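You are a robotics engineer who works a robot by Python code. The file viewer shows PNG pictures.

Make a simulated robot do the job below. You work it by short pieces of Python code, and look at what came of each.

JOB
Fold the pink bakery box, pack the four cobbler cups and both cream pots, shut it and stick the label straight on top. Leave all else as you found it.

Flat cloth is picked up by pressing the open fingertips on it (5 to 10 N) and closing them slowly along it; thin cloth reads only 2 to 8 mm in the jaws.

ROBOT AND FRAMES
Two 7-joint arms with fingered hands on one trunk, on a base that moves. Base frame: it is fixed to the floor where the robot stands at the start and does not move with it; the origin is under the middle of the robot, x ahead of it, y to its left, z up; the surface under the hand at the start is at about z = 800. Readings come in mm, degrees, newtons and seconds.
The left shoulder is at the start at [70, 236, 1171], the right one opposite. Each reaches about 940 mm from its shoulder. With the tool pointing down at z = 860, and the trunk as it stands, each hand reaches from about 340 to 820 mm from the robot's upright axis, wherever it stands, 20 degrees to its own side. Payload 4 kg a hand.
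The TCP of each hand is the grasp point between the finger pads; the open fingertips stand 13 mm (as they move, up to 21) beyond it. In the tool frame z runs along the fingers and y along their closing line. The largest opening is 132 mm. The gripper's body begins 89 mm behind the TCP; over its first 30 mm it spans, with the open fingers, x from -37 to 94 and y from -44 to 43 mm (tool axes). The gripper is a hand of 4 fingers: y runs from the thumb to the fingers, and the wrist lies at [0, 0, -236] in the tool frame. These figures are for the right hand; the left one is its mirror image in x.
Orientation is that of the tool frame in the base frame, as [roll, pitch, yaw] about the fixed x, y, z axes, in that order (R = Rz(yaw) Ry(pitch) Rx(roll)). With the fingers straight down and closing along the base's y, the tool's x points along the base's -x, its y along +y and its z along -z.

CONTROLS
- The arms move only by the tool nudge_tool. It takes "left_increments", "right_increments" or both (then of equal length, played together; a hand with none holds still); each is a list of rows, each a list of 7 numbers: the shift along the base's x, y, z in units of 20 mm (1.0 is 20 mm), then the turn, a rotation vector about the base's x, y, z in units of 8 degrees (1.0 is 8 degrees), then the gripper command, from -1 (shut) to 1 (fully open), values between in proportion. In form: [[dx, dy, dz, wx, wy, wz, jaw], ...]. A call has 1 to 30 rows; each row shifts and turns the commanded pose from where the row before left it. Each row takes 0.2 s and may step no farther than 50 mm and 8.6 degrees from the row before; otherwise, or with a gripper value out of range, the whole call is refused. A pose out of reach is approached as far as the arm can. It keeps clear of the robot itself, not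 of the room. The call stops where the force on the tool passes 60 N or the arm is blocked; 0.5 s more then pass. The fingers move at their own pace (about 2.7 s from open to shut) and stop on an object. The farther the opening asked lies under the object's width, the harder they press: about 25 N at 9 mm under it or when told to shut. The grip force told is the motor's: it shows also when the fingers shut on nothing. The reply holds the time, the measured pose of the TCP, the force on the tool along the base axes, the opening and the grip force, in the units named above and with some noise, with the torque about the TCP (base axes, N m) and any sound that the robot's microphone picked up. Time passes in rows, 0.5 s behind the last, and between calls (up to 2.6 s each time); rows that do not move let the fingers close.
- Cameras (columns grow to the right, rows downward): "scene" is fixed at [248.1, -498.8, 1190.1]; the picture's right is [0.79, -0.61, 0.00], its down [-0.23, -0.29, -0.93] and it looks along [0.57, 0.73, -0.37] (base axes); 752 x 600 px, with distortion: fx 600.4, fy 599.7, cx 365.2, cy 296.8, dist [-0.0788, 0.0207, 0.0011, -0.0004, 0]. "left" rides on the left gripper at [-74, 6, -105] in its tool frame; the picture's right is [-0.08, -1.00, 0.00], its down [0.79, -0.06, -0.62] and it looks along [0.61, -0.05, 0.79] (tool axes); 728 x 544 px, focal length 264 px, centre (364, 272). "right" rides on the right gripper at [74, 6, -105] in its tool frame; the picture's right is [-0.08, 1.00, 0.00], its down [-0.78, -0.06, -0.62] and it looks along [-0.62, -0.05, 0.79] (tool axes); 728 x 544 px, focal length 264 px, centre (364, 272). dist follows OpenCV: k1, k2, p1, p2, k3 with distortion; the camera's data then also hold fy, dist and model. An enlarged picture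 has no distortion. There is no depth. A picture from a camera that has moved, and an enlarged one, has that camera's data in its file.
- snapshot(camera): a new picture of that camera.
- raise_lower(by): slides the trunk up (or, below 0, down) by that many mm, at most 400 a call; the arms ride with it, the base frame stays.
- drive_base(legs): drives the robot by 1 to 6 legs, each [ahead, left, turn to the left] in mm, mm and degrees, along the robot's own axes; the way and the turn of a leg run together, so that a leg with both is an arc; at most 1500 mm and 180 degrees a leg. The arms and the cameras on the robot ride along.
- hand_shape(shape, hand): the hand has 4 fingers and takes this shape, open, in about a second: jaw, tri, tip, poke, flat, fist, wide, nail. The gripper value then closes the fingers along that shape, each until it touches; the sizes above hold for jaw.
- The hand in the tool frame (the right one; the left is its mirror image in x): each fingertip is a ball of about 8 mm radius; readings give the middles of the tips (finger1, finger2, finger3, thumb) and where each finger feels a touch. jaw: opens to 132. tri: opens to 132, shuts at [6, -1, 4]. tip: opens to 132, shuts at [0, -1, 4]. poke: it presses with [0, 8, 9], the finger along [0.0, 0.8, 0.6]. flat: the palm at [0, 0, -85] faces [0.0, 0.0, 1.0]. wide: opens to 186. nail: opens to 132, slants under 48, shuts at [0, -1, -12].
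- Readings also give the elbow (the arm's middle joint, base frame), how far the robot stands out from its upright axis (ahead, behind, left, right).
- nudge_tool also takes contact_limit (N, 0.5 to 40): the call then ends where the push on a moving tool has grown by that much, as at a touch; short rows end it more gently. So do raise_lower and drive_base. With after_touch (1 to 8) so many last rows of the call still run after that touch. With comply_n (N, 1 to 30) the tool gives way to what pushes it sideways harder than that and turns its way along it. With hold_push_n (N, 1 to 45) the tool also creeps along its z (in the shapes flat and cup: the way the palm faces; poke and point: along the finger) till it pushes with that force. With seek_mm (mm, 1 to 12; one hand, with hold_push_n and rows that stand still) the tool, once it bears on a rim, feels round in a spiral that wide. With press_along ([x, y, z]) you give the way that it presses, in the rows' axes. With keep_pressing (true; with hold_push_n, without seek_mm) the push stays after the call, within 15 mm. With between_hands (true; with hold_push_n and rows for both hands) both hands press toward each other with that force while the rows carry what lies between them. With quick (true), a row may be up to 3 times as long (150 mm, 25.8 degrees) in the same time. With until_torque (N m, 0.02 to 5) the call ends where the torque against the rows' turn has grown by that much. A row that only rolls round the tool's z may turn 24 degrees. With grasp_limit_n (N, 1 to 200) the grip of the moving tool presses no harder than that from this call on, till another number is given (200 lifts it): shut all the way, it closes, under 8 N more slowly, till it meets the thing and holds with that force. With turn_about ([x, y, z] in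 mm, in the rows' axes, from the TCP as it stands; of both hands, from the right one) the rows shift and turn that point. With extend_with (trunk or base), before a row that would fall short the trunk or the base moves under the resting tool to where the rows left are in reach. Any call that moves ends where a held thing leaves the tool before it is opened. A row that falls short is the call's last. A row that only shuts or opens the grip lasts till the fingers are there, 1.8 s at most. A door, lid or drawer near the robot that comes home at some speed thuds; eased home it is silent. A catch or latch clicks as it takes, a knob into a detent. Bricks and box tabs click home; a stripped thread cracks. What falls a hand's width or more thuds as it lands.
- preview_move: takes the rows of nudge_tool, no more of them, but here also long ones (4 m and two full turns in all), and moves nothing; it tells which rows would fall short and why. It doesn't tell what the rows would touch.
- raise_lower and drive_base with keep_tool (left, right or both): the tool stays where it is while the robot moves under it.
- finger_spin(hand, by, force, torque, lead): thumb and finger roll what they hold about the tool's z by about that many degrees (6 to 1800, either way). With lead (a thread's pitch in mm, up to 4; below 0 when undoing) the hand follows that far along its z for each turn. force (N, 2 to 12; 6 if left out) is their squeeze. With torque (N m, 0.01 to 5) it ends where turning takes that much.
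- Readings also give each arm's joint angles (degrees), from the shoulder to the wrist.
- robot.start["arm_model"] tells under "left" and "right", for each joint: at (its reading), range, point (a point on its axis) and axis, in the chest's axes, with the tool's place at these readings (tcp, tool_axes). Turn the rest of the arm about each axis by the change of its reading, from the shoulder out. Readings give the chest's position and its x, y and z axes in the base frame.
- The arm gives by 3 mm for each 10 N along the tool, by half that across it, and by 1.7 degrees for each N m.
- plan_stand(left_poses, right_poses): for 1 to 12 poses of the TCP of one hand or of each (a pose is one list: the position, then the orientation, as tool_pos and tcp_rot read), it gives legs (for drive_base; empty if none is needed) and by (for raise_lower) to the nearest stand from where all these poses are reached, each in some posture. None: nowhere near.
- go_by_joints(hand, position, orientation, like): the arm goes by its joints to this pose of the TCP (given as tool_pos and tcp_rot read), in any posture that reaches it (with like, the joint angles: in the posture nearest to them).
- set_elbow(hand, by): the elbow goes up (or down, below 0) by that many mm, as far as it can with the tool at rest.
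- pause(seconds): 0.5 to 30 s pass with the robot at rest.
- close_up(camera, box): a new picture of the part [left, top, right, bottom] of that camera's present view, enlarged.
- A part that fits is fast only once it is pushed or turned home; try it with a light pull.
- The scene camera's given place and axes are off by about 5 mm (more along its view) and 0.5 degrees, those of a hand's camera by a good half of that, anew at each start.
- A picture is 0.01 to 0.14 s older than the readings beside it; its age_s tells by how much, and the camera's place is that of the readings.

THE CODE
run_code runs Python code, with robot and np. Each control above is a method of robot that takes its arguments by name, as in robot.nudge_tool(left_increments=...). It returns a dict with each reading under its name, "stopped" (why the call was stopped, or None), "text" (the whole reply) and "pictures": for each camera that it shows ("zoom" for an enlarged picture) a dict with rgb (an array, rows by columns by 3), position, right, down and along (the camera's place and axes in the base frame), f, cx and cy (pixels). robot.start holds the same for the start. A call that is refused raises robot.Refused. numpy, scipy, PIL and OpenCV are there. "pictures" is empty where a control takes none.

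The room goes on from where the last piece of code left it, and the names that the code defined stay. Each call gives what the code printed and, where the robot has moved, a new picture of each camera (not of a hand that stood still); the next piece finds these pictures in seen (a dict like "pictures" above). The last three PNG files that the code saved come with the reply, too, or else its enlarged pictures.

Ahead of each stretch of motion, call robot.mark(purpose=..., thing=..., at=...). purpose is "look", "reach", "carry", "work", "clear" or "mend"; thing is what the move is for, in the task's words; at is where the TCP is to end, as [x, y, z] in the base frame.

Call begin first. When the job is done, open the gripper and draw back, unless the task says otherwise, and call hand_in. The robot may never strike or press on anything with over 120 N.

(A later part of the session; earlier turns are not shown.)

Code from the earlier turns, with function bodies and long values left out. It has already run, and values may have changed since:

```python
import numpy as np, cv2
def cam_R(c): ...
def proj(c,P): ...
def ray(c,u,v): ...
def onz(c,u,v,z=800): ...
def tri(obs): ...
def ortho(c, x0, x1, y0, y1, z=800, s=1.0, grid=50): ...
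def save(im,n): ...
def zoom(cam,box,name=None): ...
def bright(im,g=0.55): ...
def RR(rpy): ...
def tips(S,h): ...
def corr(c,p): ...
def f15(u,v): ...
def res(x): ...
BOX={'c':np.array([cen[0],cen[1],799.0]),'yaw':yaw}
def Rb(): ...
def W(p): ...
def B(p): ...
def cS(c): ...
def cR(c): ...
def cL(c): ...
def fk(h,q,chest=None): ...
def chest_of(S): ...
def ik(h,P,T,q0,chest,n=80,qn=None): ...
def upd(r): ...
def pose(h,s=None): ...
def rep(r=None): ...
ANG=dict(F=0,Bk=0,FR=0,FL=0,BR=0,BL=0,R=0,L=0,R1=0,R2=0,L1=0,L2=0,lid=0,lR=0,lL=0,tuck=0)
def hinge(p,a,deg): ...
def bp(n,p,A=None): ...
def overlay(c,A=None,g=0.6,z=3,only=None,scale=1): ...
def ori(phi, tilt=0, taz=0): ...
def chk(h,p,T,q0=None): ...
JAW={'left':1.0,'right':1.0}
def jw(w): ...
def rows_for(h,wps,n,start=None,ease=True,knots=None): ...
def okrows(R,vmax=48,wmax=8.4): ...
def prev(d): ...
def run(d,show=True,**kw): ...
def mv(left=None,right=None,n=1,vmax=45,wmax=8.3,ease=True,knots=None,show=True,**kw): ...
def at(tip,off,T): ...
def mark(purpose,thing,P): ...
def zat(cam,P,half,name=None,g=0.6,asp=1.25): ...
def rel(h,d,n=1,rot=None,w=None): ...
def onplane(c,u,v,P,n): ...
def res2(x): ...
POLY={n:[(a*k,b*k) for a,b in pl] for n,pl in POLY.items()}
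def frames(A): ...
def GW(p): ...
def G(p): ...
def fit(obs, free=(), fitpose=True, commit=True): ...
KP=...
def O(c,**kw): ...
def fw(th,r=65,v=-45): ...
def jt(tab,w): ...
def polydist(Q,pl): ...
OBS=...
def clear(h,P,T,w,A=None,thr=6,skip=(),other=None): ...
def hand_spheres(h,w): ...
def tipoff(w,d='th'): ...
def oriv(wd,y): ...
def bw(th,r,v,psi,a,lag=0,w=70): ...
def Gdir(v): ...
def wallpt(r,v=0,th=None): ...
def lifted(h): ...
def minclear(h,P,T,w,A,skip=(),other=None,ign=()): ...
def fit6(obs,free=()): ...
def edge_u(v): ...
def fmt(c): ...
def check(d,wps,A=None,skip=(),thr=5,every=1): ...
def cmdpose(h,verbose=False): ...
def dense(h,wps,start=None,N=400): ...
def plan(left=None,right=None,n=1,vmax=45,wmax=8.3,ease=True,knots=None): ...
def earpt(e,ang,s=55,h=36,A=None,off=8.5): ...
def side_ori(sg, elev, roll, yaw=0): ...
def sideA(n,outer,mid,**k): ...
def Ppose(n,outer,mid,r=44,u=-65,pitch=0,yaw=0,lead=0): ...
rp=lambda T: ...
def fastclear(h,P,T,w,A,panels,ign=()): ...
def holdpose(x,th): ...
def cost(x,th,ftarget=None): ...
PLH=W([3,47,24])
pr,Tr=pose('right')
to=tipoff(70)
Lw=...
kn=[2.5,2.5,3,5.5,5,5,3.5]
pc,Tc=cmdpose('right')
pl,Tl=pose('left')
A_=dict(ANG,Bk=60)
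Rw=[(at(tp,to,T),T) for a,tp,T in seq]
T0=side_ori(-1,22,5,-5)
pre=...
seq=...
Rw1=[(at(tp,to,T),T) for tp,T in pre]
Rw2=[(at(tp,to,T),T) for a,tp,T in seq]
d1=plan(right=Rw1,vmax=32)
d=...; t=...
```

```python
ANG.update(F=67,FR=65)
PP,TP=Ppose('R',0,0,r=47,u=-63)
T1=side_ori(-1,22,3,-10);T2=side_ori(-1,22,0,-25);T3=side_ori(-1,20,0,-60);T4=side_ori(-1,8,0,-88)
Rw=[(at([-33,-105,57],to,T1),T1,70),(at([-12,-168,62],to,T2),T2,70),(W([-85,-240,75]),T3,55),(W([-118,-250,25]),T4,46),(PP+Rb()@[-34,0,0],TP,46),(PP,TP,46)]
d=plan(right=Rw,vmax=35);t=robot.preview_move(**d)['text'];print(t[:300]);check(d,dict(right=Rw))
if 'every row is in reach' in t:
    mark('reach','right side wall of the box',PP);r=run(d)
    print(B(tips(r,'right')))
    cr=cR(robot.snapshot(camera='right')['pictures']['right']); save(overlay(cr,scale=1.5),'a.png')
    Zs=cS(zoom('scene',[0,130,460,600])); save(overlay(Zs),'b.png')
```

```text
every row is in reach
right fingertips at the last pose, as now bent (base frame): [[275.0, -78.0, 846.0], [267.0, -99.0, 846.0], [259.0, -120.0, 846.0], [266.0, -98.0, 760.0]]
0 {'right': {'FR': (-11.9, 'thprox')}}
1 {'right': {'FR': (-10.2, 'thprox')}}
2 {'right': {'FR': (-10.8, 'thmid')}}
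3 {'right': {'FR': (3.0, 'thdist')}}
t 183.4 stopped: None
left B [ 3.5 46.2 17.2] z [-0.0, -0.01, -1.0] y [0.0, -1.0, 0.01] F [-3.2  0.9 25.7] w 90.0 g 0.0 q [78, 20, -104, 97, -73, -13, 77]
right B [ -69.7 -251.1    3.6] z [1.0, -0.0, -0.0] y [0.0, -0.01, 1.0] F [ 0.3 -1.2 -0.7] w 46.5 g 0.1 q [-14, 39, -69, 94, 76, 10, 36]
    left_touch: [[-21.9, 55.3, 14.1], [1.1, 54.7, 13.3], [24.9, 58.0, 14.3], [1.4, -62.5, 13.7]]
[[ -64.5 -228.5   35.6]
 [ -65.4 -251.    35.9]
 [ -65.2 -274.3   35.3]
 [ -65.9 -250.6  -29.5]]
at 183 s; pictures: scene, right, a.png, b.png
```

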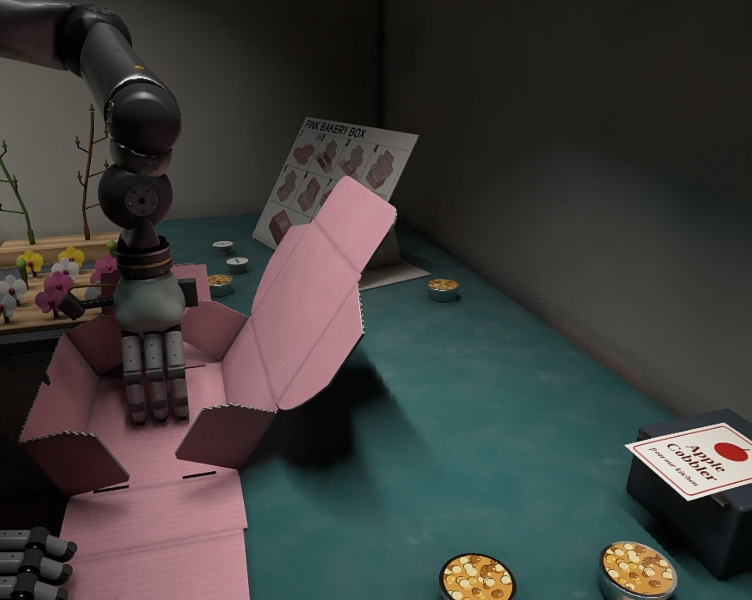

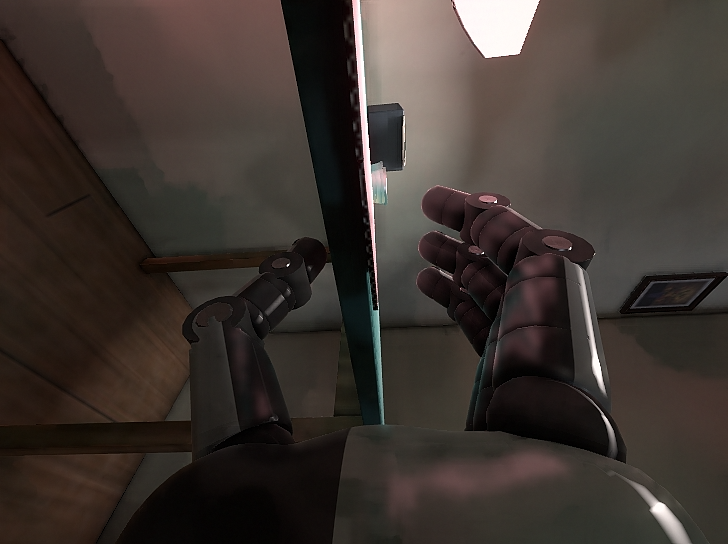

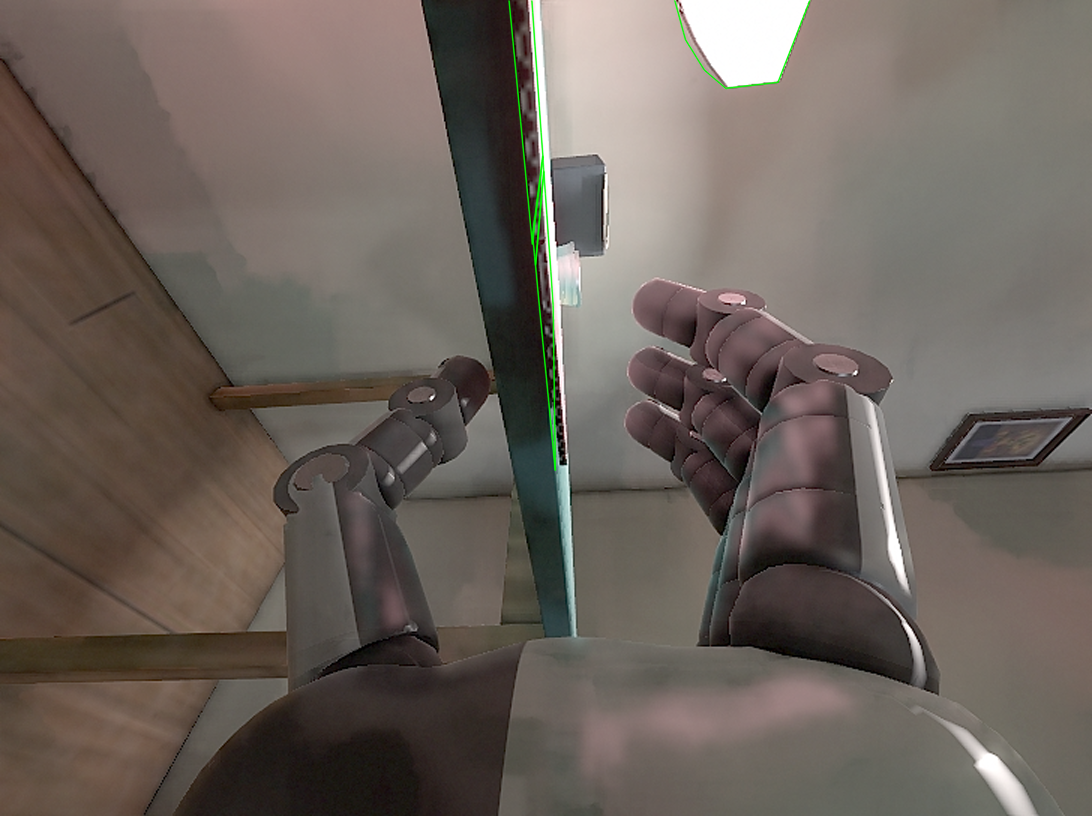

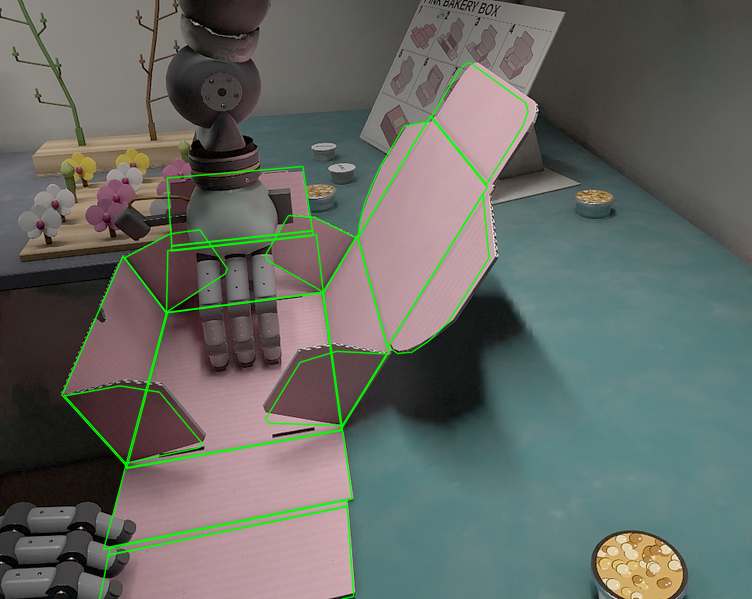

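```python
ANG.update(FR=77,BR=77,FL=77,F=66,Bk=56)
mark('work','right side wall of the box',Ppose('R',64,30,r=47)[0])
r=run({'right_increments':[[0,0,0,0,0,0,-1.0]]*2},grasp_limit_n=200)
Rw=[Ppose('R',o,m,r=47,lead=l) for o,m,l in[(1,12,3),(2,25,5),(3,50,5),(4,72,5),(5,94,5),(25,74,2),(45,50,0),(64,30,0)]]
d=plan(right=Rw,wmax=7,vmax=14);t=robot.preview_move(**d)['text'];print(len(d['right_increments']),t[:200])
if 'every row is in reach' in t and 'right_touch' in r['text']:
    r=run(d)
    Zf=cR(zoom('right',[300,90,420,210])); save(bright(Zf['rgb'],0.45),'a.png')
    Zs=cS(zoom('scene',[0,130,460,600])); save(overlay(Zs,sideA('R',64,30)),'b.png')
```

```text
t 185.9 stopped: None
left B [ 3.4 46.6 17.2] z [0.0, -0.01, -1.0] y [0.0, -1.0, 0.01] F [-2.8  1.6 26.2] w 89.7 g 0.0 q [78, 20, -104, 98, -73, -13, 77]
right B [ -66.9 -250.5    2.7] z [1.0, -0.0, -0.0] y [0.0, -0.01, 1.0] F [1.4 0.6 0.2] w 0.5 g 25.0 q [-14, 39, -69, 94, 76, 10, 36]
    left_touch: [[-23.4, 56.2, 13.8], [-0.5, 55.8, 14.7], [22.7, 55.8, 14.6], [0.0, -61.2, 12.7]]
    right_touch: [[23.1, -0.5, 4.5], [-0.2, 0.9, 4.6], [-23.1, 0.9, 4.4], [0.3, -2.0, 3.2]]
Traceback (most recent call last):
  File "code80", line 6, in <module>
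    d=plan(right=Rw,wmax=7,vmax=14);t=robot.preview_move(**d)['text'];print(len(d['right_increments']),t[:200])
                                      ~~~~~~~~~~~~~~~~~~^^^^^
Refused: the rows must be a list of 1 to 30 entries
at 186 s; pictures: scene, right
```

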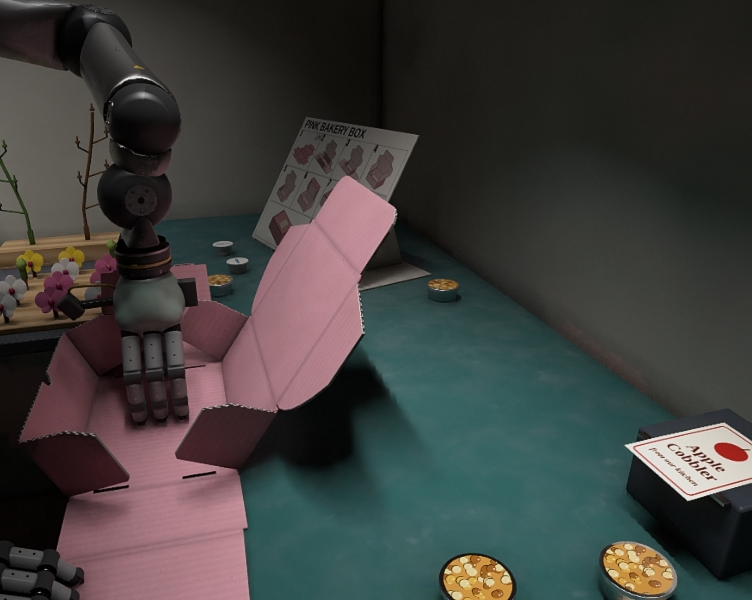

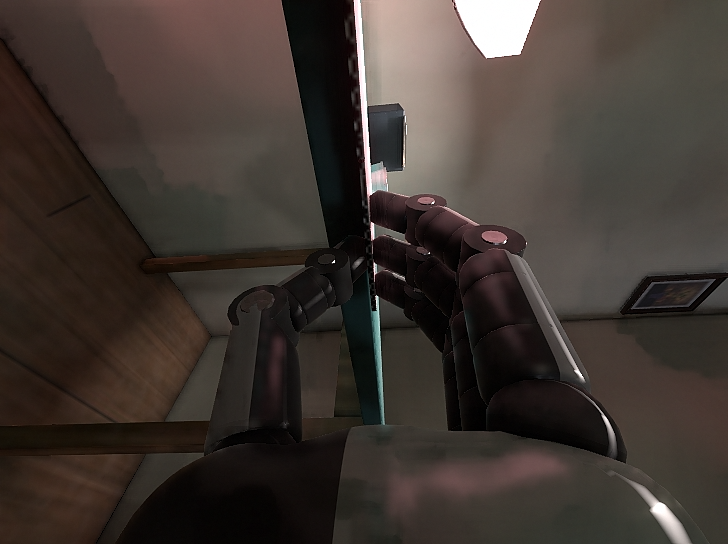

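```python
Rw=[Ppose('R',o,m,r=47,u=-63,lead=l) for o,m,l in[(1,12,3),(2,25,5),(3,50,5),(4,72,5),(5,94,5),(25,74,2),(45,50,0),(64,30,0)]]
d=plan(right=Rw,wmax=7,vmax=15,knots=[2.3,2.3,3.8,3.4,3.4,2.2,2.2,2.2]);t=robot.preview_move(**d)['text'];print(len(d['right_increments']),t[:200])
if 'every row is in reach' in t:
    r=run(d)
    Zf=cR(zoom('right',[300,90,420,210])); save(bright(Zf['rgb'],0.45),'a.png')
    Zs=cS(zoom('scene',[0,130,460,600])); save(overlay(Zs,sideA('R',64,30)),'b.png')
```

```text
24 every row is in reach
right fingertips at the last pose, as now bent (base frame): [[304.0, -5.0, 898.0], [304.0, -3.0, 921.0], [305.0, -2.0, 944.0], [297.0, -16.0, 922.0]]
t 191.2 stopped: None
left B [ 3.9 47.1 16.4] z [0.0, -0.01, -1.0] y [0.0, -1.0, 0.01] F [-3.1  2.7 26. ] w 90.2 g 0.0 q [78, 20, -104, 98, -73, -14, 77]
right B [ -67.3 -153.5  120.9] z [1.0, 0.0, 0.0] y [-0.0, 1.0, -0.07] F [ 0.8 -0.3 -3.2] w 0.2 g 25.6 q [-21, 32, -63, 121, 67, 8, -90]
    left_touch: [[-23.5, 57.9, 13.9], [-1.2, 56.1, 14.4], [22.6, 55.2, 13.4], [-0.9, -61.0, 13.2]]
    right_touch: [[23.2, 0.0, 5.5], [0.0, 0.2, 4.9], [-22.5, 1.2, 4.4], [0.0, -3.0, 3.3]]
at 191 s; pictures: scene, right, a.png, b.png
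```

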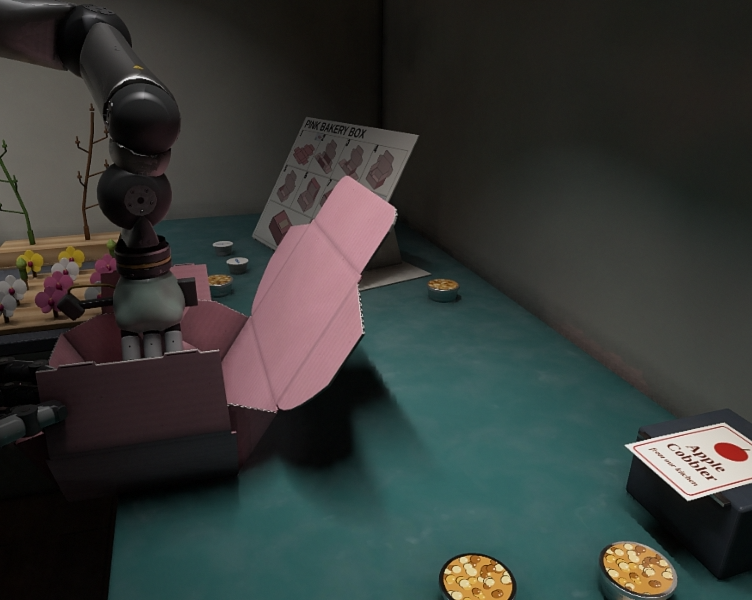

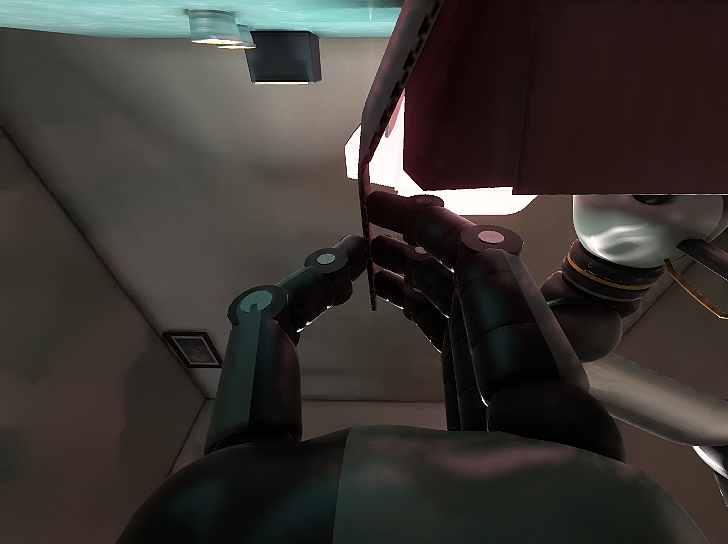

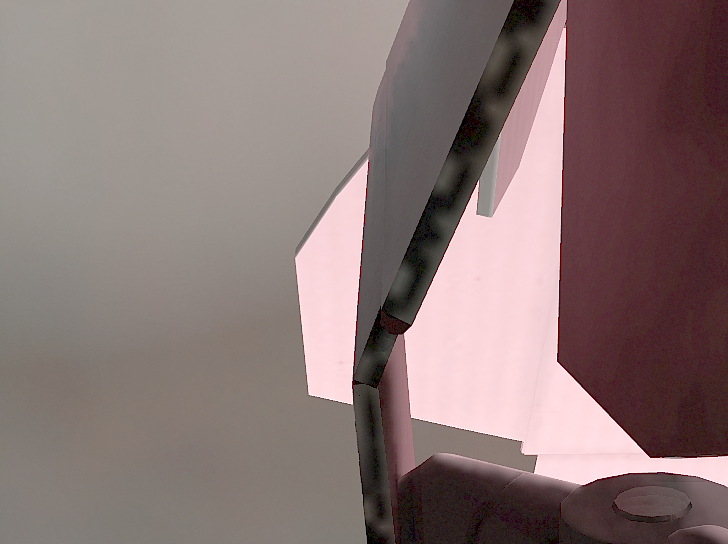

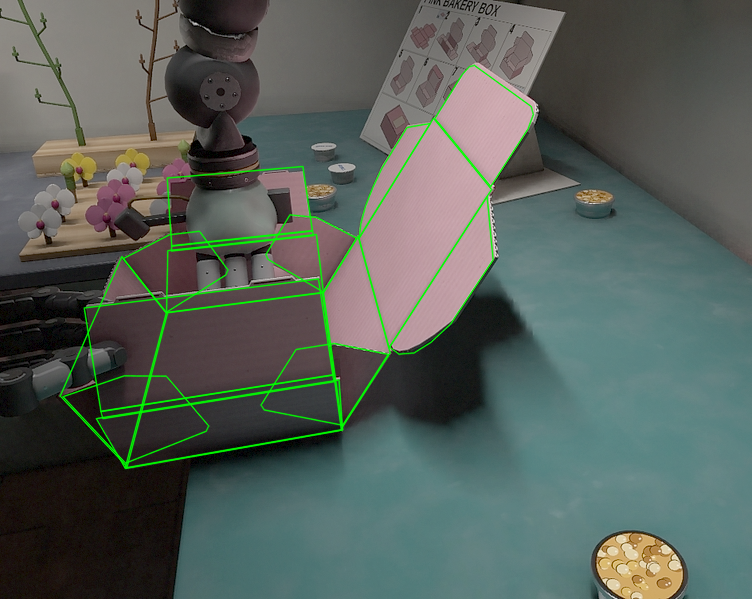

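```python
ANG.update(R=32,R1=1,R2=35,BL=72)
def strut(bk,ear,s=48,h=44,lean=14,up=0):
    A=dict(ANG,Bk=bk,BL=ear);M=frames(A)['BL'];R=M[:3,:3]
    c=bp('BL',[80+h,119+s,1.5],A);l=np.radians(lean)
    wd=R@np.array([np.cos(l),np.sin(l),0]);T=oriv(wd,R[:,2])
    return at(c+wd*up,[0,-1.5,4.5],T),T
def roll_pose(n,al,m1,m2,rt,rf,u=0,w=None,tilt=None,ft=10.0,tt=10.0):
    sg=1 if n=='L' else -1;A=dict(ANG,**{n:al,n+'1':m1,n+'2':m2})
    t=bp(n,[u,sg*(122.3+rt),1.5-tt],A);f=bp(n+'2',[u,sg*(206.5+rf),1.5-ft],A)
    if tilt is None:
        y=(f-t)/np.linalg.norm(f-t);w=np.linalg.norm(f-t)-18
    else: y=np.array([0,-sg*np.cos(np.radians(tilt)),np.sin(np.radians(tilt))])
    wd=np.array([0,sg*y[2],-sg*y[1]]);T=oriv(wd,y)
    return at(t,tipoff(max(w,0)),T),T,w,A
Pa,Ta=Ppose('R',46,34,r=47,u=-63);Pb,Tb_=Ppose('R',32,36,r=47,u=-63)
K0=roll_pose('R',30,1,35,58,0,w=132,tilt=78,tt=13)
Rw=[(Pa,Ta,46),(Pb,Tb_,46),(Pb+Rb()@[-36,-4,4],oriv([-1,-0.15,0.1],[0,0.85,0.5]),80),(W([-92,-262,100]),oriv([-0.7,-0.7,0.2],[0,0.45,0.9]),132),(K0[0]+Rb()@[-8,-72,3],K0[1],132),(K0[0],K0[1],132)]
pl,Tl=pose('left');pc,Tc=cmdpose('left')
S0=strut(56,92)
Lw=[(pc,Tc,90),(pc+[0,0,2],Tc,90),(pl+[0,0,45],Tl,70),(W([35,85,125]),ori(268,8,0),50),(strut(56,90,up=48)[0],S0[1],50),(S0[0],S0[1],50)]
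kn=[2.5,2.5,3,5,5.5,4]
d=plan(left=Lw,right=Rw,knots=kn);prev(d);check(d,dict(left=Lw,right=Rw,knots=kn))
for bk,e in((56,92),(70,100),(82,108),(92,115)):
    P,T=strut(bk,e);print(bk,B(P),(Rb().T@T[:,2]).round(2),fmt(clear('left',P,T,3,dict(ANG,Bk=bk,BL=e),skip=('BL',),thr=10)))
```

```text
29 rows: every row is in reach
left fingertips at the last pose, as now bent (base frame): [[482.0, 153.0, 872.0], [502.0, 146.0, 864.0], [523.0, 139.0, 856.0], [538.0, 247.0, 868.0]]
right fingertips at the last pose, as now bent (base frame): [[336.0, -31.0, 898.0], [358.0, -39.0, 900.0], [379.0, -47.0, 900.0], [356.0, -43.0, 885.0]]
0 {'left': {'base': (-8.3, 'thtip'), 'table': (-8.3, 'f1tip')}, 'right': {'FR': (4.4, 'f1dist')}}
1 {'left': {'base': (-8.3, 'thtip'), 'table': (-8.3, 'f1tip')}, 'right': {'FR': (4.4, 'f1dist')}}
2 {'left': {'base': (-8.3, 'thtip'), 'table': (-8.3, 'f1tip')}, 'right': {'R2': (-2.4, 'thdist')}}
3 {'left': {'base': (-8.3, 'thtip'), 'table': (-8.3, 'f1tip')}, 'right': {'R2': (-8.3, 'thtip')}}
4 {'left': {'base': (-8.3, 'f1tip'), 'table': (-8.3, 'f1tip')}}
5 {'left': {'base': (-8.3, 'f1tip'), 'table': (-7.6, 'f1tip')}}
6 {'left': {'base': (-8.3, 'f1tip'), 'table': (-6.4, 'f1tip')}}
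7 {'left': {'base': (0.3, 'f1tip'), 'table': (3.3, 'f1tip')}}
28 {'right': {'R1': (4.9, 'thmid')}}
56 [ 66.4 116.3  69.5] [-0.3  0.  -0.9] {}
70 [ 51.3 109.5  63.9] [-0.1  0.  -1. ] {}
82 [ 40.8 102.9  56.4] [ 0.1  0.1 -1. ] {'Bk': [(9.7, 'f3dist'), (9.7, 'f3mid')], 'lid': [(9.6, 'f3prox')]}
92 [34.3 97.3 48.8] [ 0.2  0.1 -1. ] {'Bk': [(4.9, 'f3mid'), (5.4, 'f3dist'), (9.4, 'f3tip')], 'lid': [(3.0, 'f3prox'), (4.0, 'f3mid'), (9.3, 'f3dist')], 'lL': [(10.0, 'block')]}
at 191 s; pictures: scene
```

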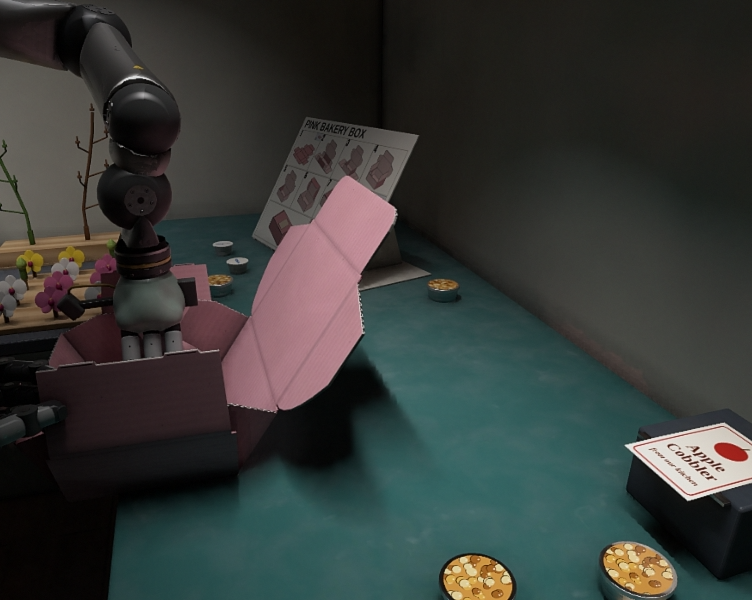

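```python
print(ANG, BOX)
print(len(d['left_increments']) if 'left_increments' in d else d.keys())
print(Lw, Rw, kn)
s=robot.snapshot(camera='scene')
from PIL import Image
Image.fromarray(s['pictures']['scene']['rgb']).save('s0.png')
```

```text
{'F': 66, 'Bk': 56, 'FR': 77, 'FL': 77, 'BR': 77, 'BL': 72, 'R': 32, 'L': 32, 'R1': 1, 'R2': 35, 'L1': 2, 'L2': 34, 'lid': np.float64(-0.22575093504360677), 'lR': 0, 'lL': 0, 'tuck': 0} {'c': array([416.7, 111.5, 800. ]), 'yaw': np.float64(-21.44251832194367)}
29
[(array([437. , 154.8, 805.2]), array([[ 0.9, -0.4,  0. ],
       [-0.4, -0.9,  0. ],
       [-0. , -0. , -1. ]]), 90), (array([437. , 154.8, 807.2]), array([[ 0.9, -0.4,  0. ],
       [-0.4, -0.9,  0. ],
       [-0. , -0. , -1. ]]), 90), (array([437.5, 153.9, 861.4]), array([[ 0.9, -0.4, -0. ],
       [-0.4, -0.9, -0. ],
       [ 0. ,  0. , -1. ]]), 70), (array([480.3, 177.8, 925. ]), array([[ 0.9, -0.4, -0.1],
       [-0.4, -0.9,  0.1],
       [-0.1,  0. , -1. ]]), 50), (array([536.9, 191.1, 914.7]), array([[ 0.9, -0.3, -0.3],
       [-0.3, -0.9,  0.1],
       [-0.3, -0. , -0.9]]), 50), (array([521. , 195.4, 869.5]), array([[ 0.9, -0.3, -0.3],
       [-0.3, -0.9,  0.1],
       [-0.3, -0. , -0.9]]), 50)] [(array([285.9, -36.8, 907. ]), array([[ 0.1,  0.4,  0.9],
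       [ 0.2,  0.9, -0.4],
       [-1. ,  0.2,  0. ]]), 46), (array([277.9, -57.3, 889.1]), array([[ 0.1,  0.3,  0.9],
       [ 0.3,  0.9, -0.4],
       [-0.9,  0.4,  0. ]]), 46), (array([242.9, -47.9, 893.1]), array([[ 0. ,  0.2,  1. ],
       [ 0.5,  0.8, -0.2],
       [-0.9,  0.5, -0.1]]), 80), (array([235.3, -98.8, 900. ]), array([[-0.4,  0. ,  0.9],
       [ 0.8,  0.4,  0.4],
       [-0.3,  0.9, -0.2]]), 132), (array([ 321.7, -108.4,  897.5]), array([[-0.9,  0.1,  0.4],
       [ 0.4,  0.2,  0.9],
       [ 0. ,  1. , -0.2]]), 132), (array([355.5, -44.3, 894.5]), array([[-0.9,  0.1,  0.4],
       [ 0.4,  0.2,  0.9],
       [ 0. ,  1. , -0.2]]), 132)] [2.5, 2.5, 3, 5, 5.5, 4]
at 191 s; pictures: s0.png
```

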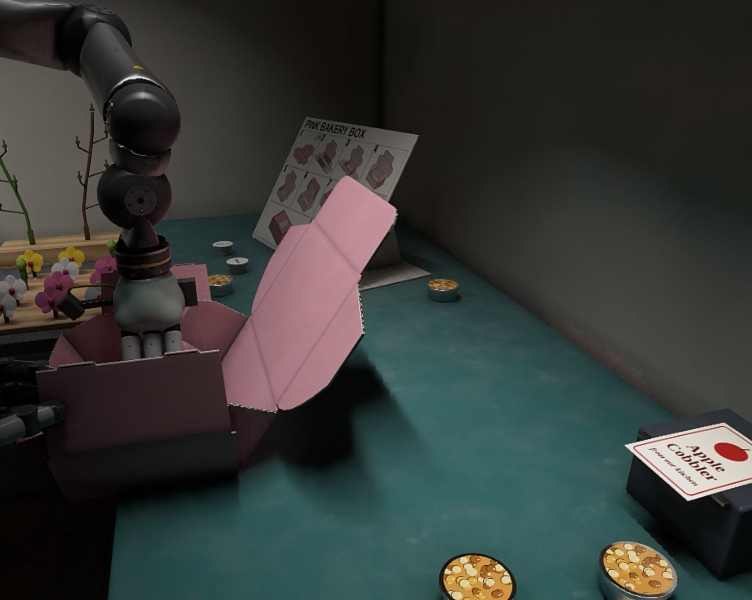

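```python
np.set_printoptions(precision=1,suppress=True,linewidth=160)
print([ (B(p).round(1),w) for p,T,w in Lw]); print([ (B(p).round(1),w) for p,T,w in Rw])
print(KP.keys()); print(POLY.keys()); print(OBS)
check(d,dict(left=Lw,right=Rw,knots=kn),ANG)
```

```text
[(array([ 3.1, 47.7,  5.2]), 90), (array([ 3.1, 47.7,  7.2]), 90), (array([ 3.9, 47.1, 61.4]), 70), (array([ 35.,  85., 125.]), 50), (array([ 82.8, 118. , 114.7]), 50), (array([ 66.4, 116.3,  69.5]), 50)]
[(array([ -67.5, -185.8,  107. ]), 46), (array([ -67.5, -207.9,   89.1]), 46), (array([-103.5, -211.9,   93.1]), 80), (array([ -92., -262.,  100.]), 132), (array([  -8. , -239.4,   97.5]), 132), (array([  -0. , -167.4,   94.5]), 132)]
dict_keys(['inRF', 'inRB', 'outRF', 'outRB', 'inLF', 'inLB', 'outLF', 'outLB', 'fwR', 'fwL', 'notchR', 'notchL', 'lidFL', 'lidFR', 'lidhR', 'lidhL', 'baseFR', 'baseBR', 'lf1R', 'lf2R', 'eFR0', 'eFR1', 'eFR2', 'eFR3', 'eBR0', 'eBR1', 'eBR2', 'eBR3', 'baseFL', 'baseBL', 'lf1L', 'lf2L', 'eFL0', 'eFL1', 'eFL2', 'eFL3', 'eBL0', 'eBL1', 'eBL2', 'eBL3', 's1a', 's1b', 's2a', 's2b', 's4a', 's4b', 's3a', 's3b', 's1c', 's2c'])
dict_keys(['base', 'F', 'Bk', 'lid', 'tuck', 'FR', 'BR', 'lR', 'R', 'R1', 'R2', 'FL', 'BL', 'lL', 'L', 'L1', 'L2'])
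{'cup1': (array([ 517.7, -281.6,  800. ]), 32, 28), 'cup2': (array([ 620.9, -354.1,  800. ]), 32, 28), 'cup3': (array([648. , 447.5, 800. ]), 32, 28), 'cup4': (array([947.4, 191.9, 800. ]), 32, 28), 'pot1': (array([719.1, 515.6, 800. ]), 25, 28), 'pot2': (array([745.2, 634.6, 800. ]), 25, 28)}
0 {'left': {'base': (-8.3, 'thtip'), 'table': (-8.3, 'f1tip')}, 'right': {'FR': (4.4, 'f1dist')}}
1 {'left': {'base': (-8.3, 'thtip'), 'table': (-8.3, 'f1tip')}, 'right': {'FR': (4.4, 'f1dist')}}
2 {'left': {'base': (-8.3, 'thtip'), 'table': (-8.3, 'f1tip')}, 'right': {'R2': (-2.4, 'thdist')}}
3 {'left': {'base': (-8.3, 'thtip'), 'table': (-8.3, 'f1tip')}, 'right': {'R2': (-8.3, 'thtip')}}
4 {'left': {'base': (-8.3, 'f1tip'), 'table': (-8.3, 'f1tip')}}
5 {'left': {'base': (-8.3, 'f1tip'), 'table': (-7.6, 'f1tip')}}
6 {'left': {'base': (-8.3, 'f1tip'), 'table': (-6.4, 'f1tip')}}
7 {'left': {'base': (0.3, 'f1tip'), 'table': (3.3, 'f1tip')}}
28 {'right': {'R1': (4.9, 'thmid')}}
at 191 s; pictures: none, as the robot has not moved
```

```python
mark('reach','back left ear and right side wall of the box',Rw[-1][0])
r=run(d)
print(tips(r,'left'),tips(r,'right'))
```

```text
t 193.6 stopped: stopped in row 10 (left hand): the held thing left the tool; the commanded pose is now the measured one
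left B [ 5.6 49.4 27.7] z [-0.0, -0.01, -1.0] y [0.0, -1.0, 0.01] F [-0.8 -0.7  0.8] w 39.5 g 24.8 q [81, 20, -106, 100, -72, -11, 79]
right B [ -80.9 -208.8   91.1] z [1.0, 0.07, -0.05] y [-0.04, 0.9, 0.43] F [ 0.1  0.2 -0.2] w 67.2 g 0.1 q [-26, 43, -58, 120, 64, 8, -48]
[[407.2 136.2 823.8]
 [429.9 128.2 823.5]
 [451.1 118.7 824.4]
 [446.9 172.4 828.3]] [[284.2 -10.3 888.1]
 [281.6 -20.3 908.7]
 [281.1 -29.  929.7]
 [255.3 -91.6 871.2]]
at 194 s; pictures: scene, right, left
```

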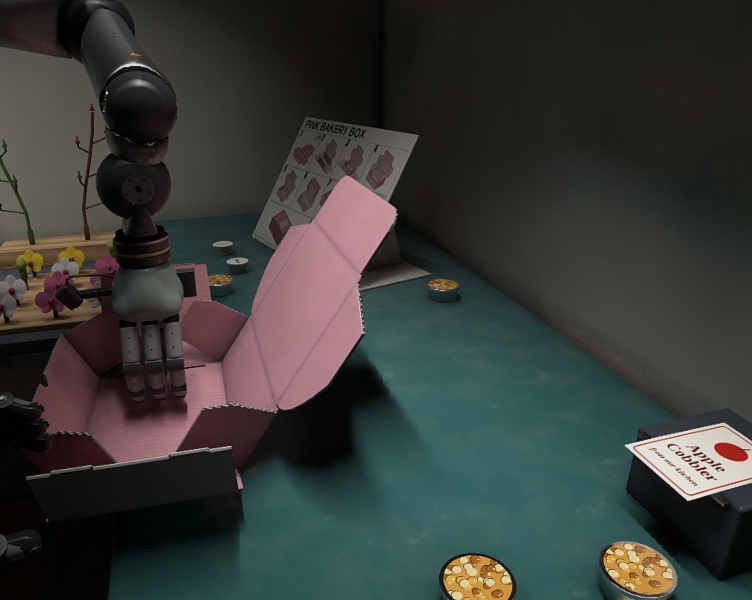

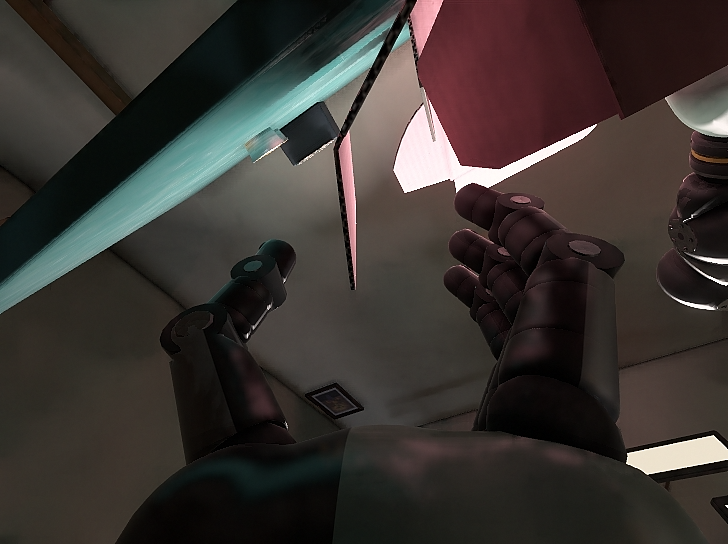

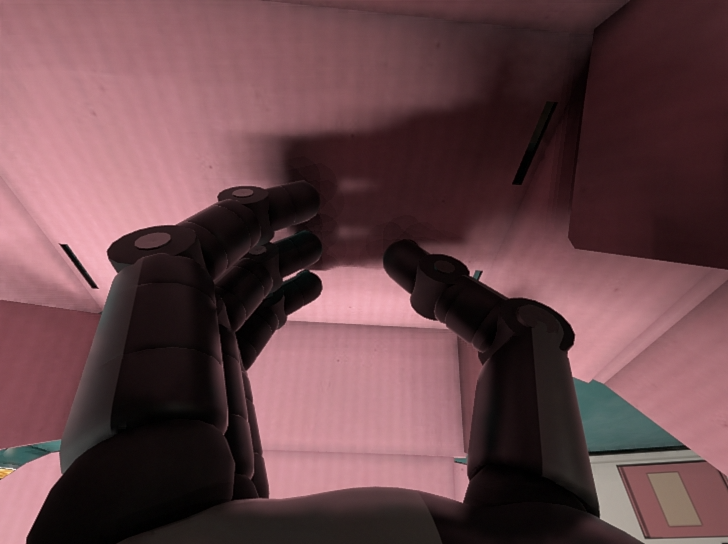

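```python
print(r['text'])
c=cS(seen['scene'])
im=overlay(c,scale=2)[300:1150,0:900]
save(im,'o.png')
c2=cR(seen['right']); save(overlay(c2,scale=1.5),'o2.png')
c3=cL(seen['left']); save(overlay(c3,scale=1.5),'o3.png')
print(JAW)
```

```text
clock: 193.6
left_tool_pos: [440.0, 155.4, 827.7]
left_tcp_rot: [179.3, 0.1, -21.4]
left_wrist_force: [-1.0, -0.4, 0.8]
left_torque: [0.01, -0.01, -0.03]
left_gripper_width: 39.5
left_gripper_force: 24.8
left_shape: jaw
left_fingertips: [[-23.5, 29.8, 4.3], [0.5, 29.0, 4.6], [23.7, 30.1, 3.6], [0.2, -18.3, -0.8]]
left_joint angles: [81.4, 20.4, -106.1, 99.7, -71.8, -11.1, 79.4]
left_elbow: [487.5, 420.7, 1233.5]
right_tool_pos: [265.1, -53.3, 891.1]
right_tcp_rot: [96.7, 64.1, 78.4]
right_wrist_force: [0.2, 0.1, -0.2]
right_torque: [-0.01, -0.02, 0.0]
right_gripper_width: 67.2
right_gripper_force: 0.1
right_shape: jaw
right_fingertips: [[22.8, 40.9, 5.3], [-0.3, 40.6, 4.8], [-22.9, 42.1, 5.9], [0.7, -44.1, 3.3]]
right_joint angles: [-26.1, 43.1, -58.4, 119.9, 64.4, 8.4, -48.5]
right_elbow: [-209.5, -138.4, 1039.7]
left joints allow a turn about the tool's z of: [270.0, -90.0]
right joints allow a turn about the tool's z of: [230.0, -120.0]
trunk travel left (down, up): [-770.0, 170.0]
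robot x, y, heading: [-5.2, 265.2, -22.0]
stands out: [525.0, 288.0, 398.0, 533.0]
chest position: [-2.3, 265.8, 1291.2]
chest axes: [[0.9268, -0.3754, -0.0029], [0.3754, 0.9268, 0.0001], [0.0027, -0.0012, 1.0]]
stopped in row 10 (left hand): the held thing left the tool; the commanded pose is now the measured one
{'left': -0.24242424242424243, 'right': 1.0}
at 194 s; pictures: o.png, o2.png, o3.png
```

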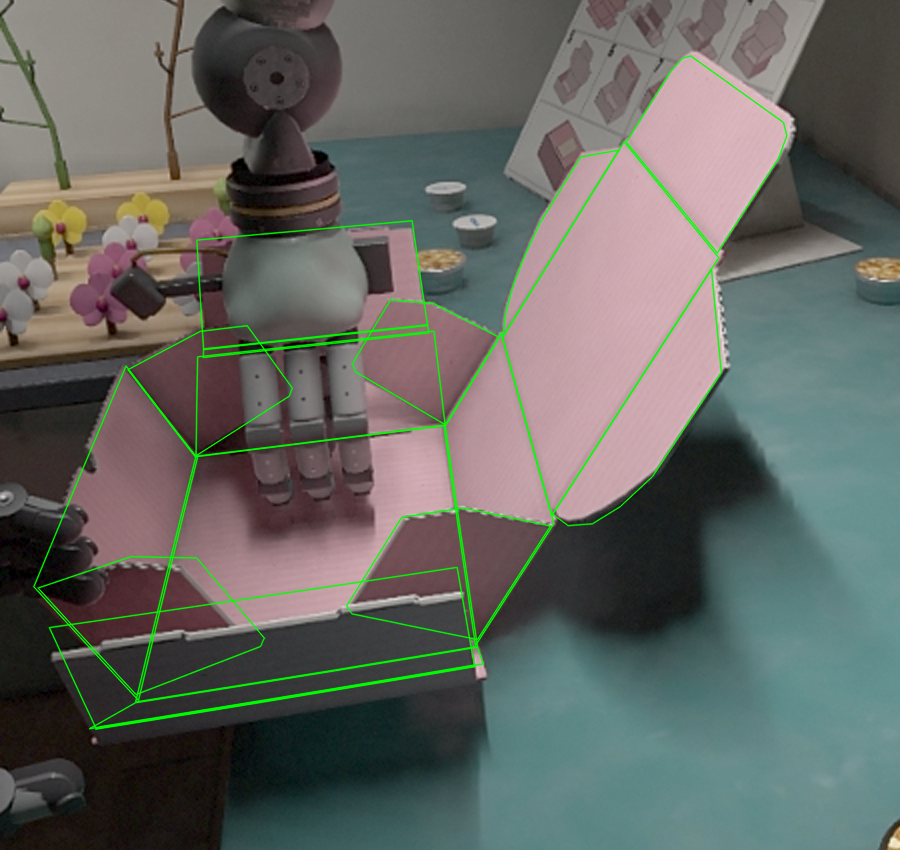

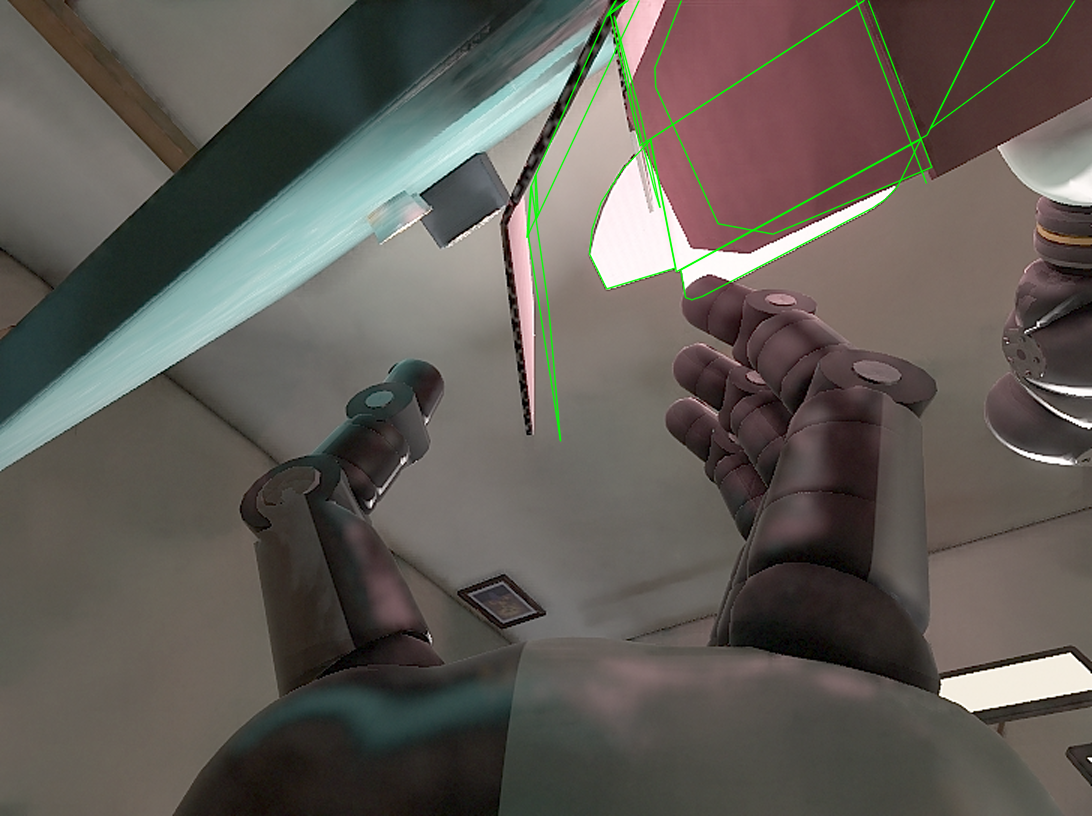

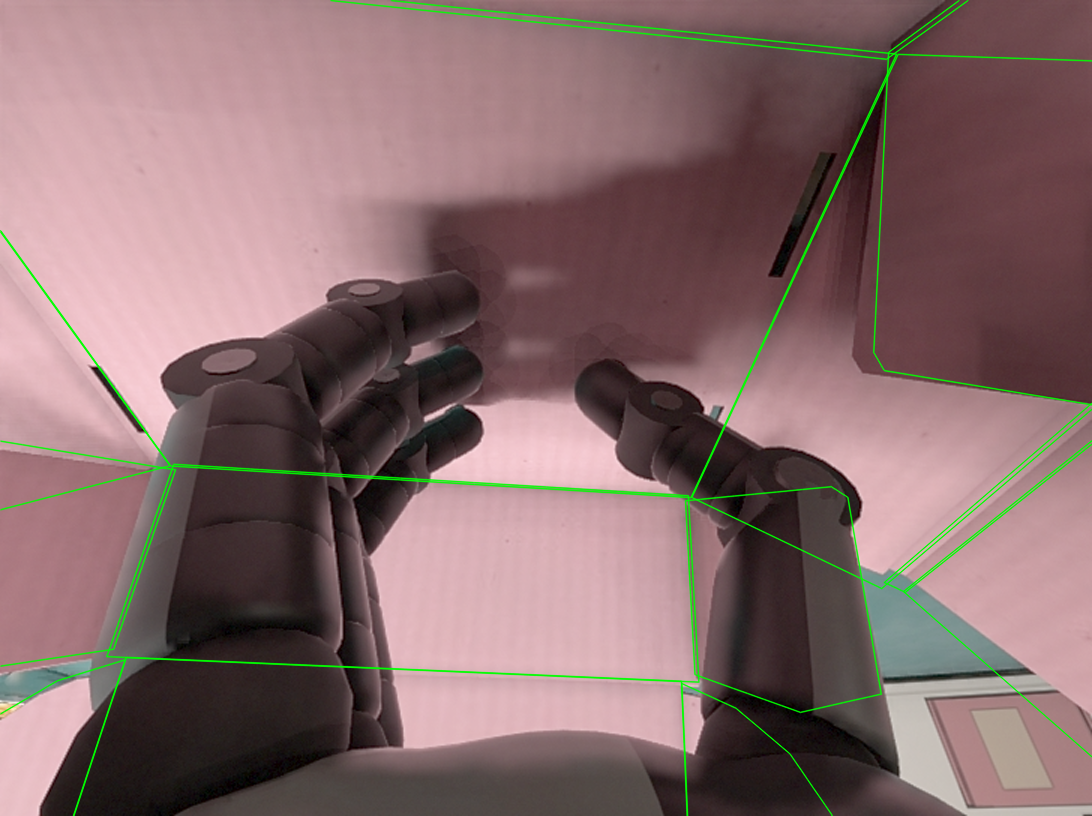

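```python
for k in ['inRF','inRB','outRF','outRB','eFR0','eFR1','eFR2','eFR3','fwR','eBL0','eBL1','eBL2','eBL3']: print(k,KP[k])
print(POLY['FR'],POLY['R'],POLY['R2'])
z=zat('scene',W([-50,-140,60]),110,'z1.png')
save(overlay(z),'z2.png')
```

```text
inRF ('R2', (-72.8, -282.6, 3))
inRB ('R2', (72.8, -282.6, 3))
outRF ('R', (-80, -201, 3))
outRB ('R', (80, -201, 3))
eFR0 ('FR', (-86.1, -194, 3))
eFR1 ('FR', (-138, -193.4, 3))
eFR2 ('FR', (-150.8, -168, 3))
eFR3 ('FR', (-154.3, -120, 3))
fwR ('F', (-156.6, -120, 3))
eBL0 ('BL', (86.1, 194, 3))
eBL1 ('BL', (138, 193.4, 3))
eBL2 ('BL', (150.8, 168, 3))
eBL3 ('BL', (154.3, 120, 3))
[(-82.585, -119.8975), (-82.585, -189.54749999999999), (-86.26650000000001, -194.025), (-138.305, -193.5275), (-151.24, -168.155), (-154.5235, -119.8975)] [(-80.0975, -122.385), (-80.0975, -200.99), (80.0975, -200.99), (80.0975, -122.385)] [(-76.11749999999999, -206.96), (-73.033, -282.58), (73.033, -282.58), (76.11749999999999, -206.96)]
at 194 s; pictures: z1.png, z2.png
```

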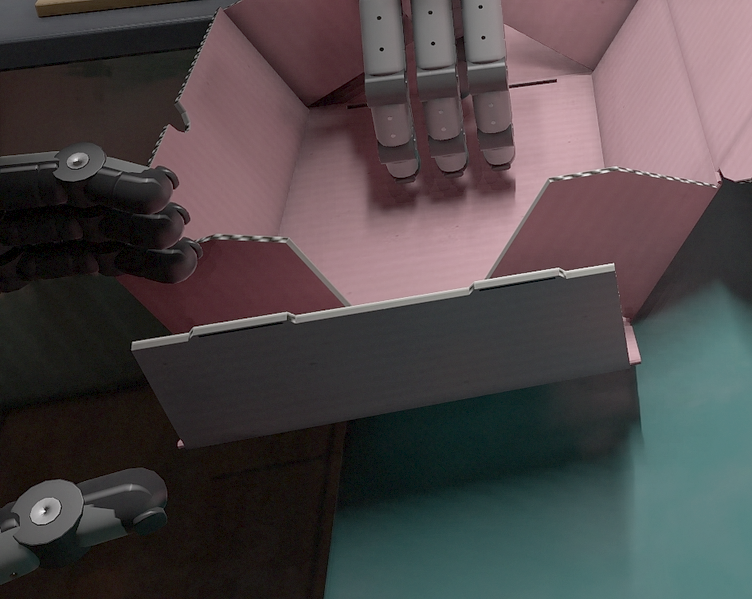

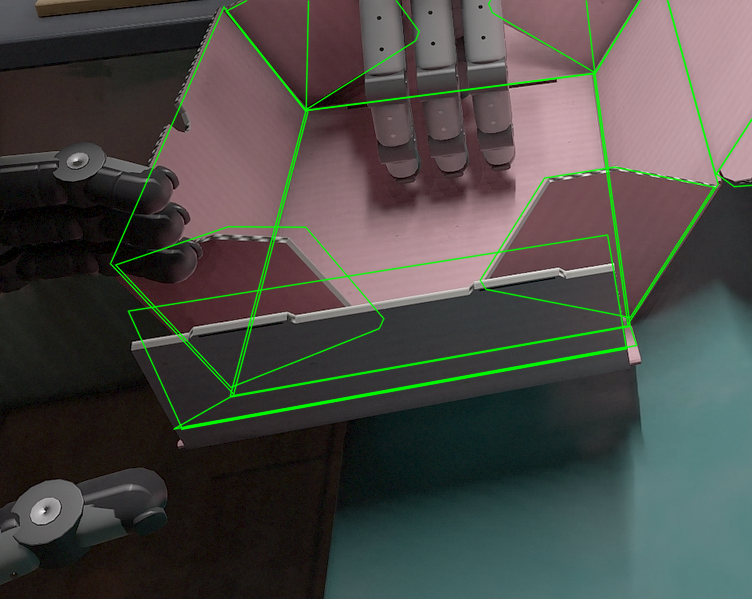

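```python
obs=O(z,inRF=(133,342),inRB=(613,264),outRF=(179,443),outRB=(640,360),eFR1=(288,237),eFR2=(215,235))
obs+=O(c2,inRF=(532/1.5,434/1.5),eFR1=(692/1.5,247/1.5),eFR2=(752/1.5,252/1.5))
fit(obs,free=('R','R2','FR','F'),fitpose=False,commit=False)
```

```text
centre(table frame) [-205.5  -23.6] yaw -21.4 {'R': 28.0, 'R2': 35.4, 'FR': 68.3, 'F': 64.6} res [1.7 1.1 1.6 0.9 3.5 2.2 1.  2.6 2.1]
at 194 s; pictures: none, as the robot has not moved
```

```python
ANG.update(R=28,R2=35.4,FR=68.3,F=65)
K0=roll_pose('R',27,1,35,58,0,w=132,tilt=78,tt=13)
print(B(K0[0]))
Lw2=Lw[2:]; Rw2=[Rw[2],Rw[3],(Rw[4][0]+[0,0,-3],Rw[4][1],132),(K0[0],K0[1],132)]
kn2=[2.2,5,5.5,4]
d=plan(left=Lw2,right=Rw2,knots=kn2,n=18)
print(len(d['left_increments']));prev(d);check(d,dict(left=Lw2,right=Rw2,knots=kn2),ANG)
```

```text
[   0.  -168.2   91.5]
22
22 rows: every row is in reach
left fingertips at the last pose, as now bent (base frame): [[486.0, 167.0, 873.0], [506.0, 160.0, 865.0], [527.0, 153.0, 857.0], [535.0, 238.0, 871.0]]
right fingertips at the last pose, as now bent (base frame): [[338.0, -25.0, 934.0], [360.0, -34.0, 936.0], [381.0, -41.0, 934.0], [352.0, -54.0, 841.0]]
21 {'right': {'R': (2.9, 'thdist'), 'R1': (2.0, 'thmid'), 'R2': (2.6, 'thmid')}}
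at 194 s; pictures: scene, left
```

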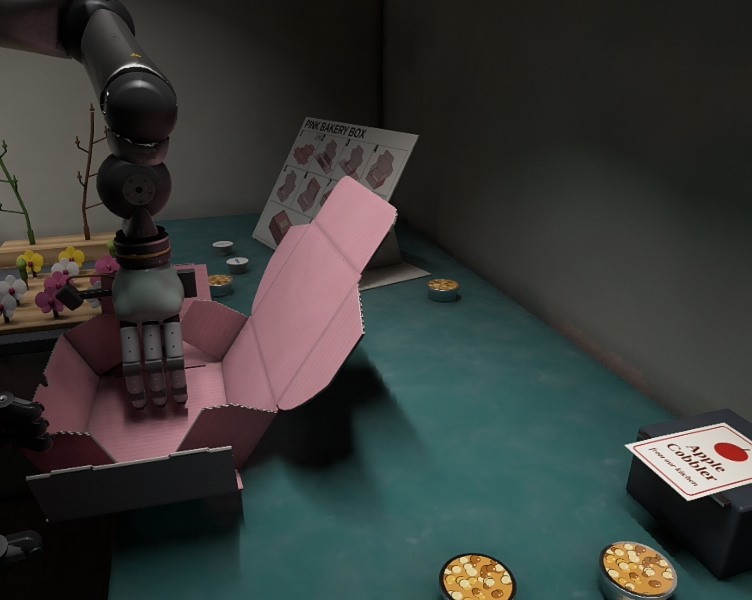

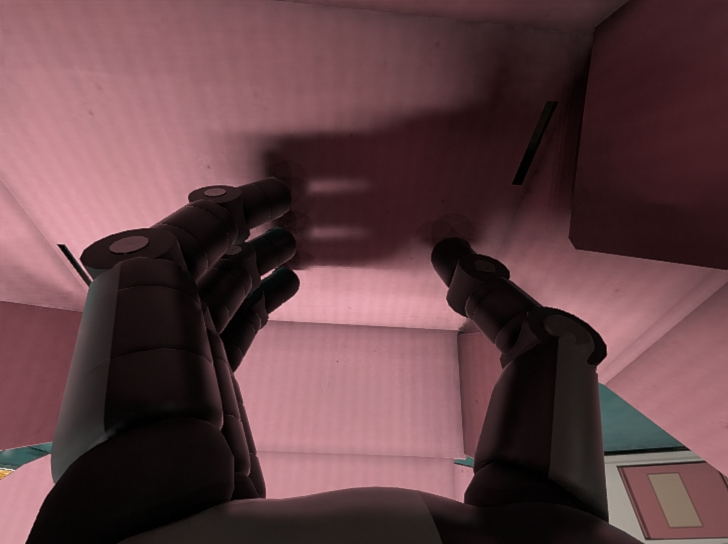

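```python
mark('reach','back left ear and right side wall of the box',K0[0])
r=run(d)
print(B(tips(r,'left')),B(tips(r,'right')))
```

```text
t 200.0 stopped: None
left B [ 65.7 119.9  71.9] z [-0.34, 0.05, -0.94] y [0.02, -1.0, -0.06] F [-0.2 -0.1  0.1] w 48.7 g 0.1 q [95, 12, -125, 73, -71, 30, 60]
right B [  -0.9 -171.1   90. ] z [0.0, 0.98, -0.21] y [0.0, 0.21, 0.98] F [-0.3  0.4 -0.2] w 131.9 g 0.0 q [30, 58, -57, 89, -44, 48, 21]
[[ 43.3  86.1  72.5]
 [ 64.7  88.   64.6]
 [ 86.3  88.2  57.6]
 [ 63.9 154.5  70.3]] [[ -24.  -149.9  161.2]
 [  -0.6 -149.9  161.4]
 [  22.3 -150.5  160.7]
 [  -1.4 -184.1   14.2]]
at 200 s; pictures: scene, right, left
```

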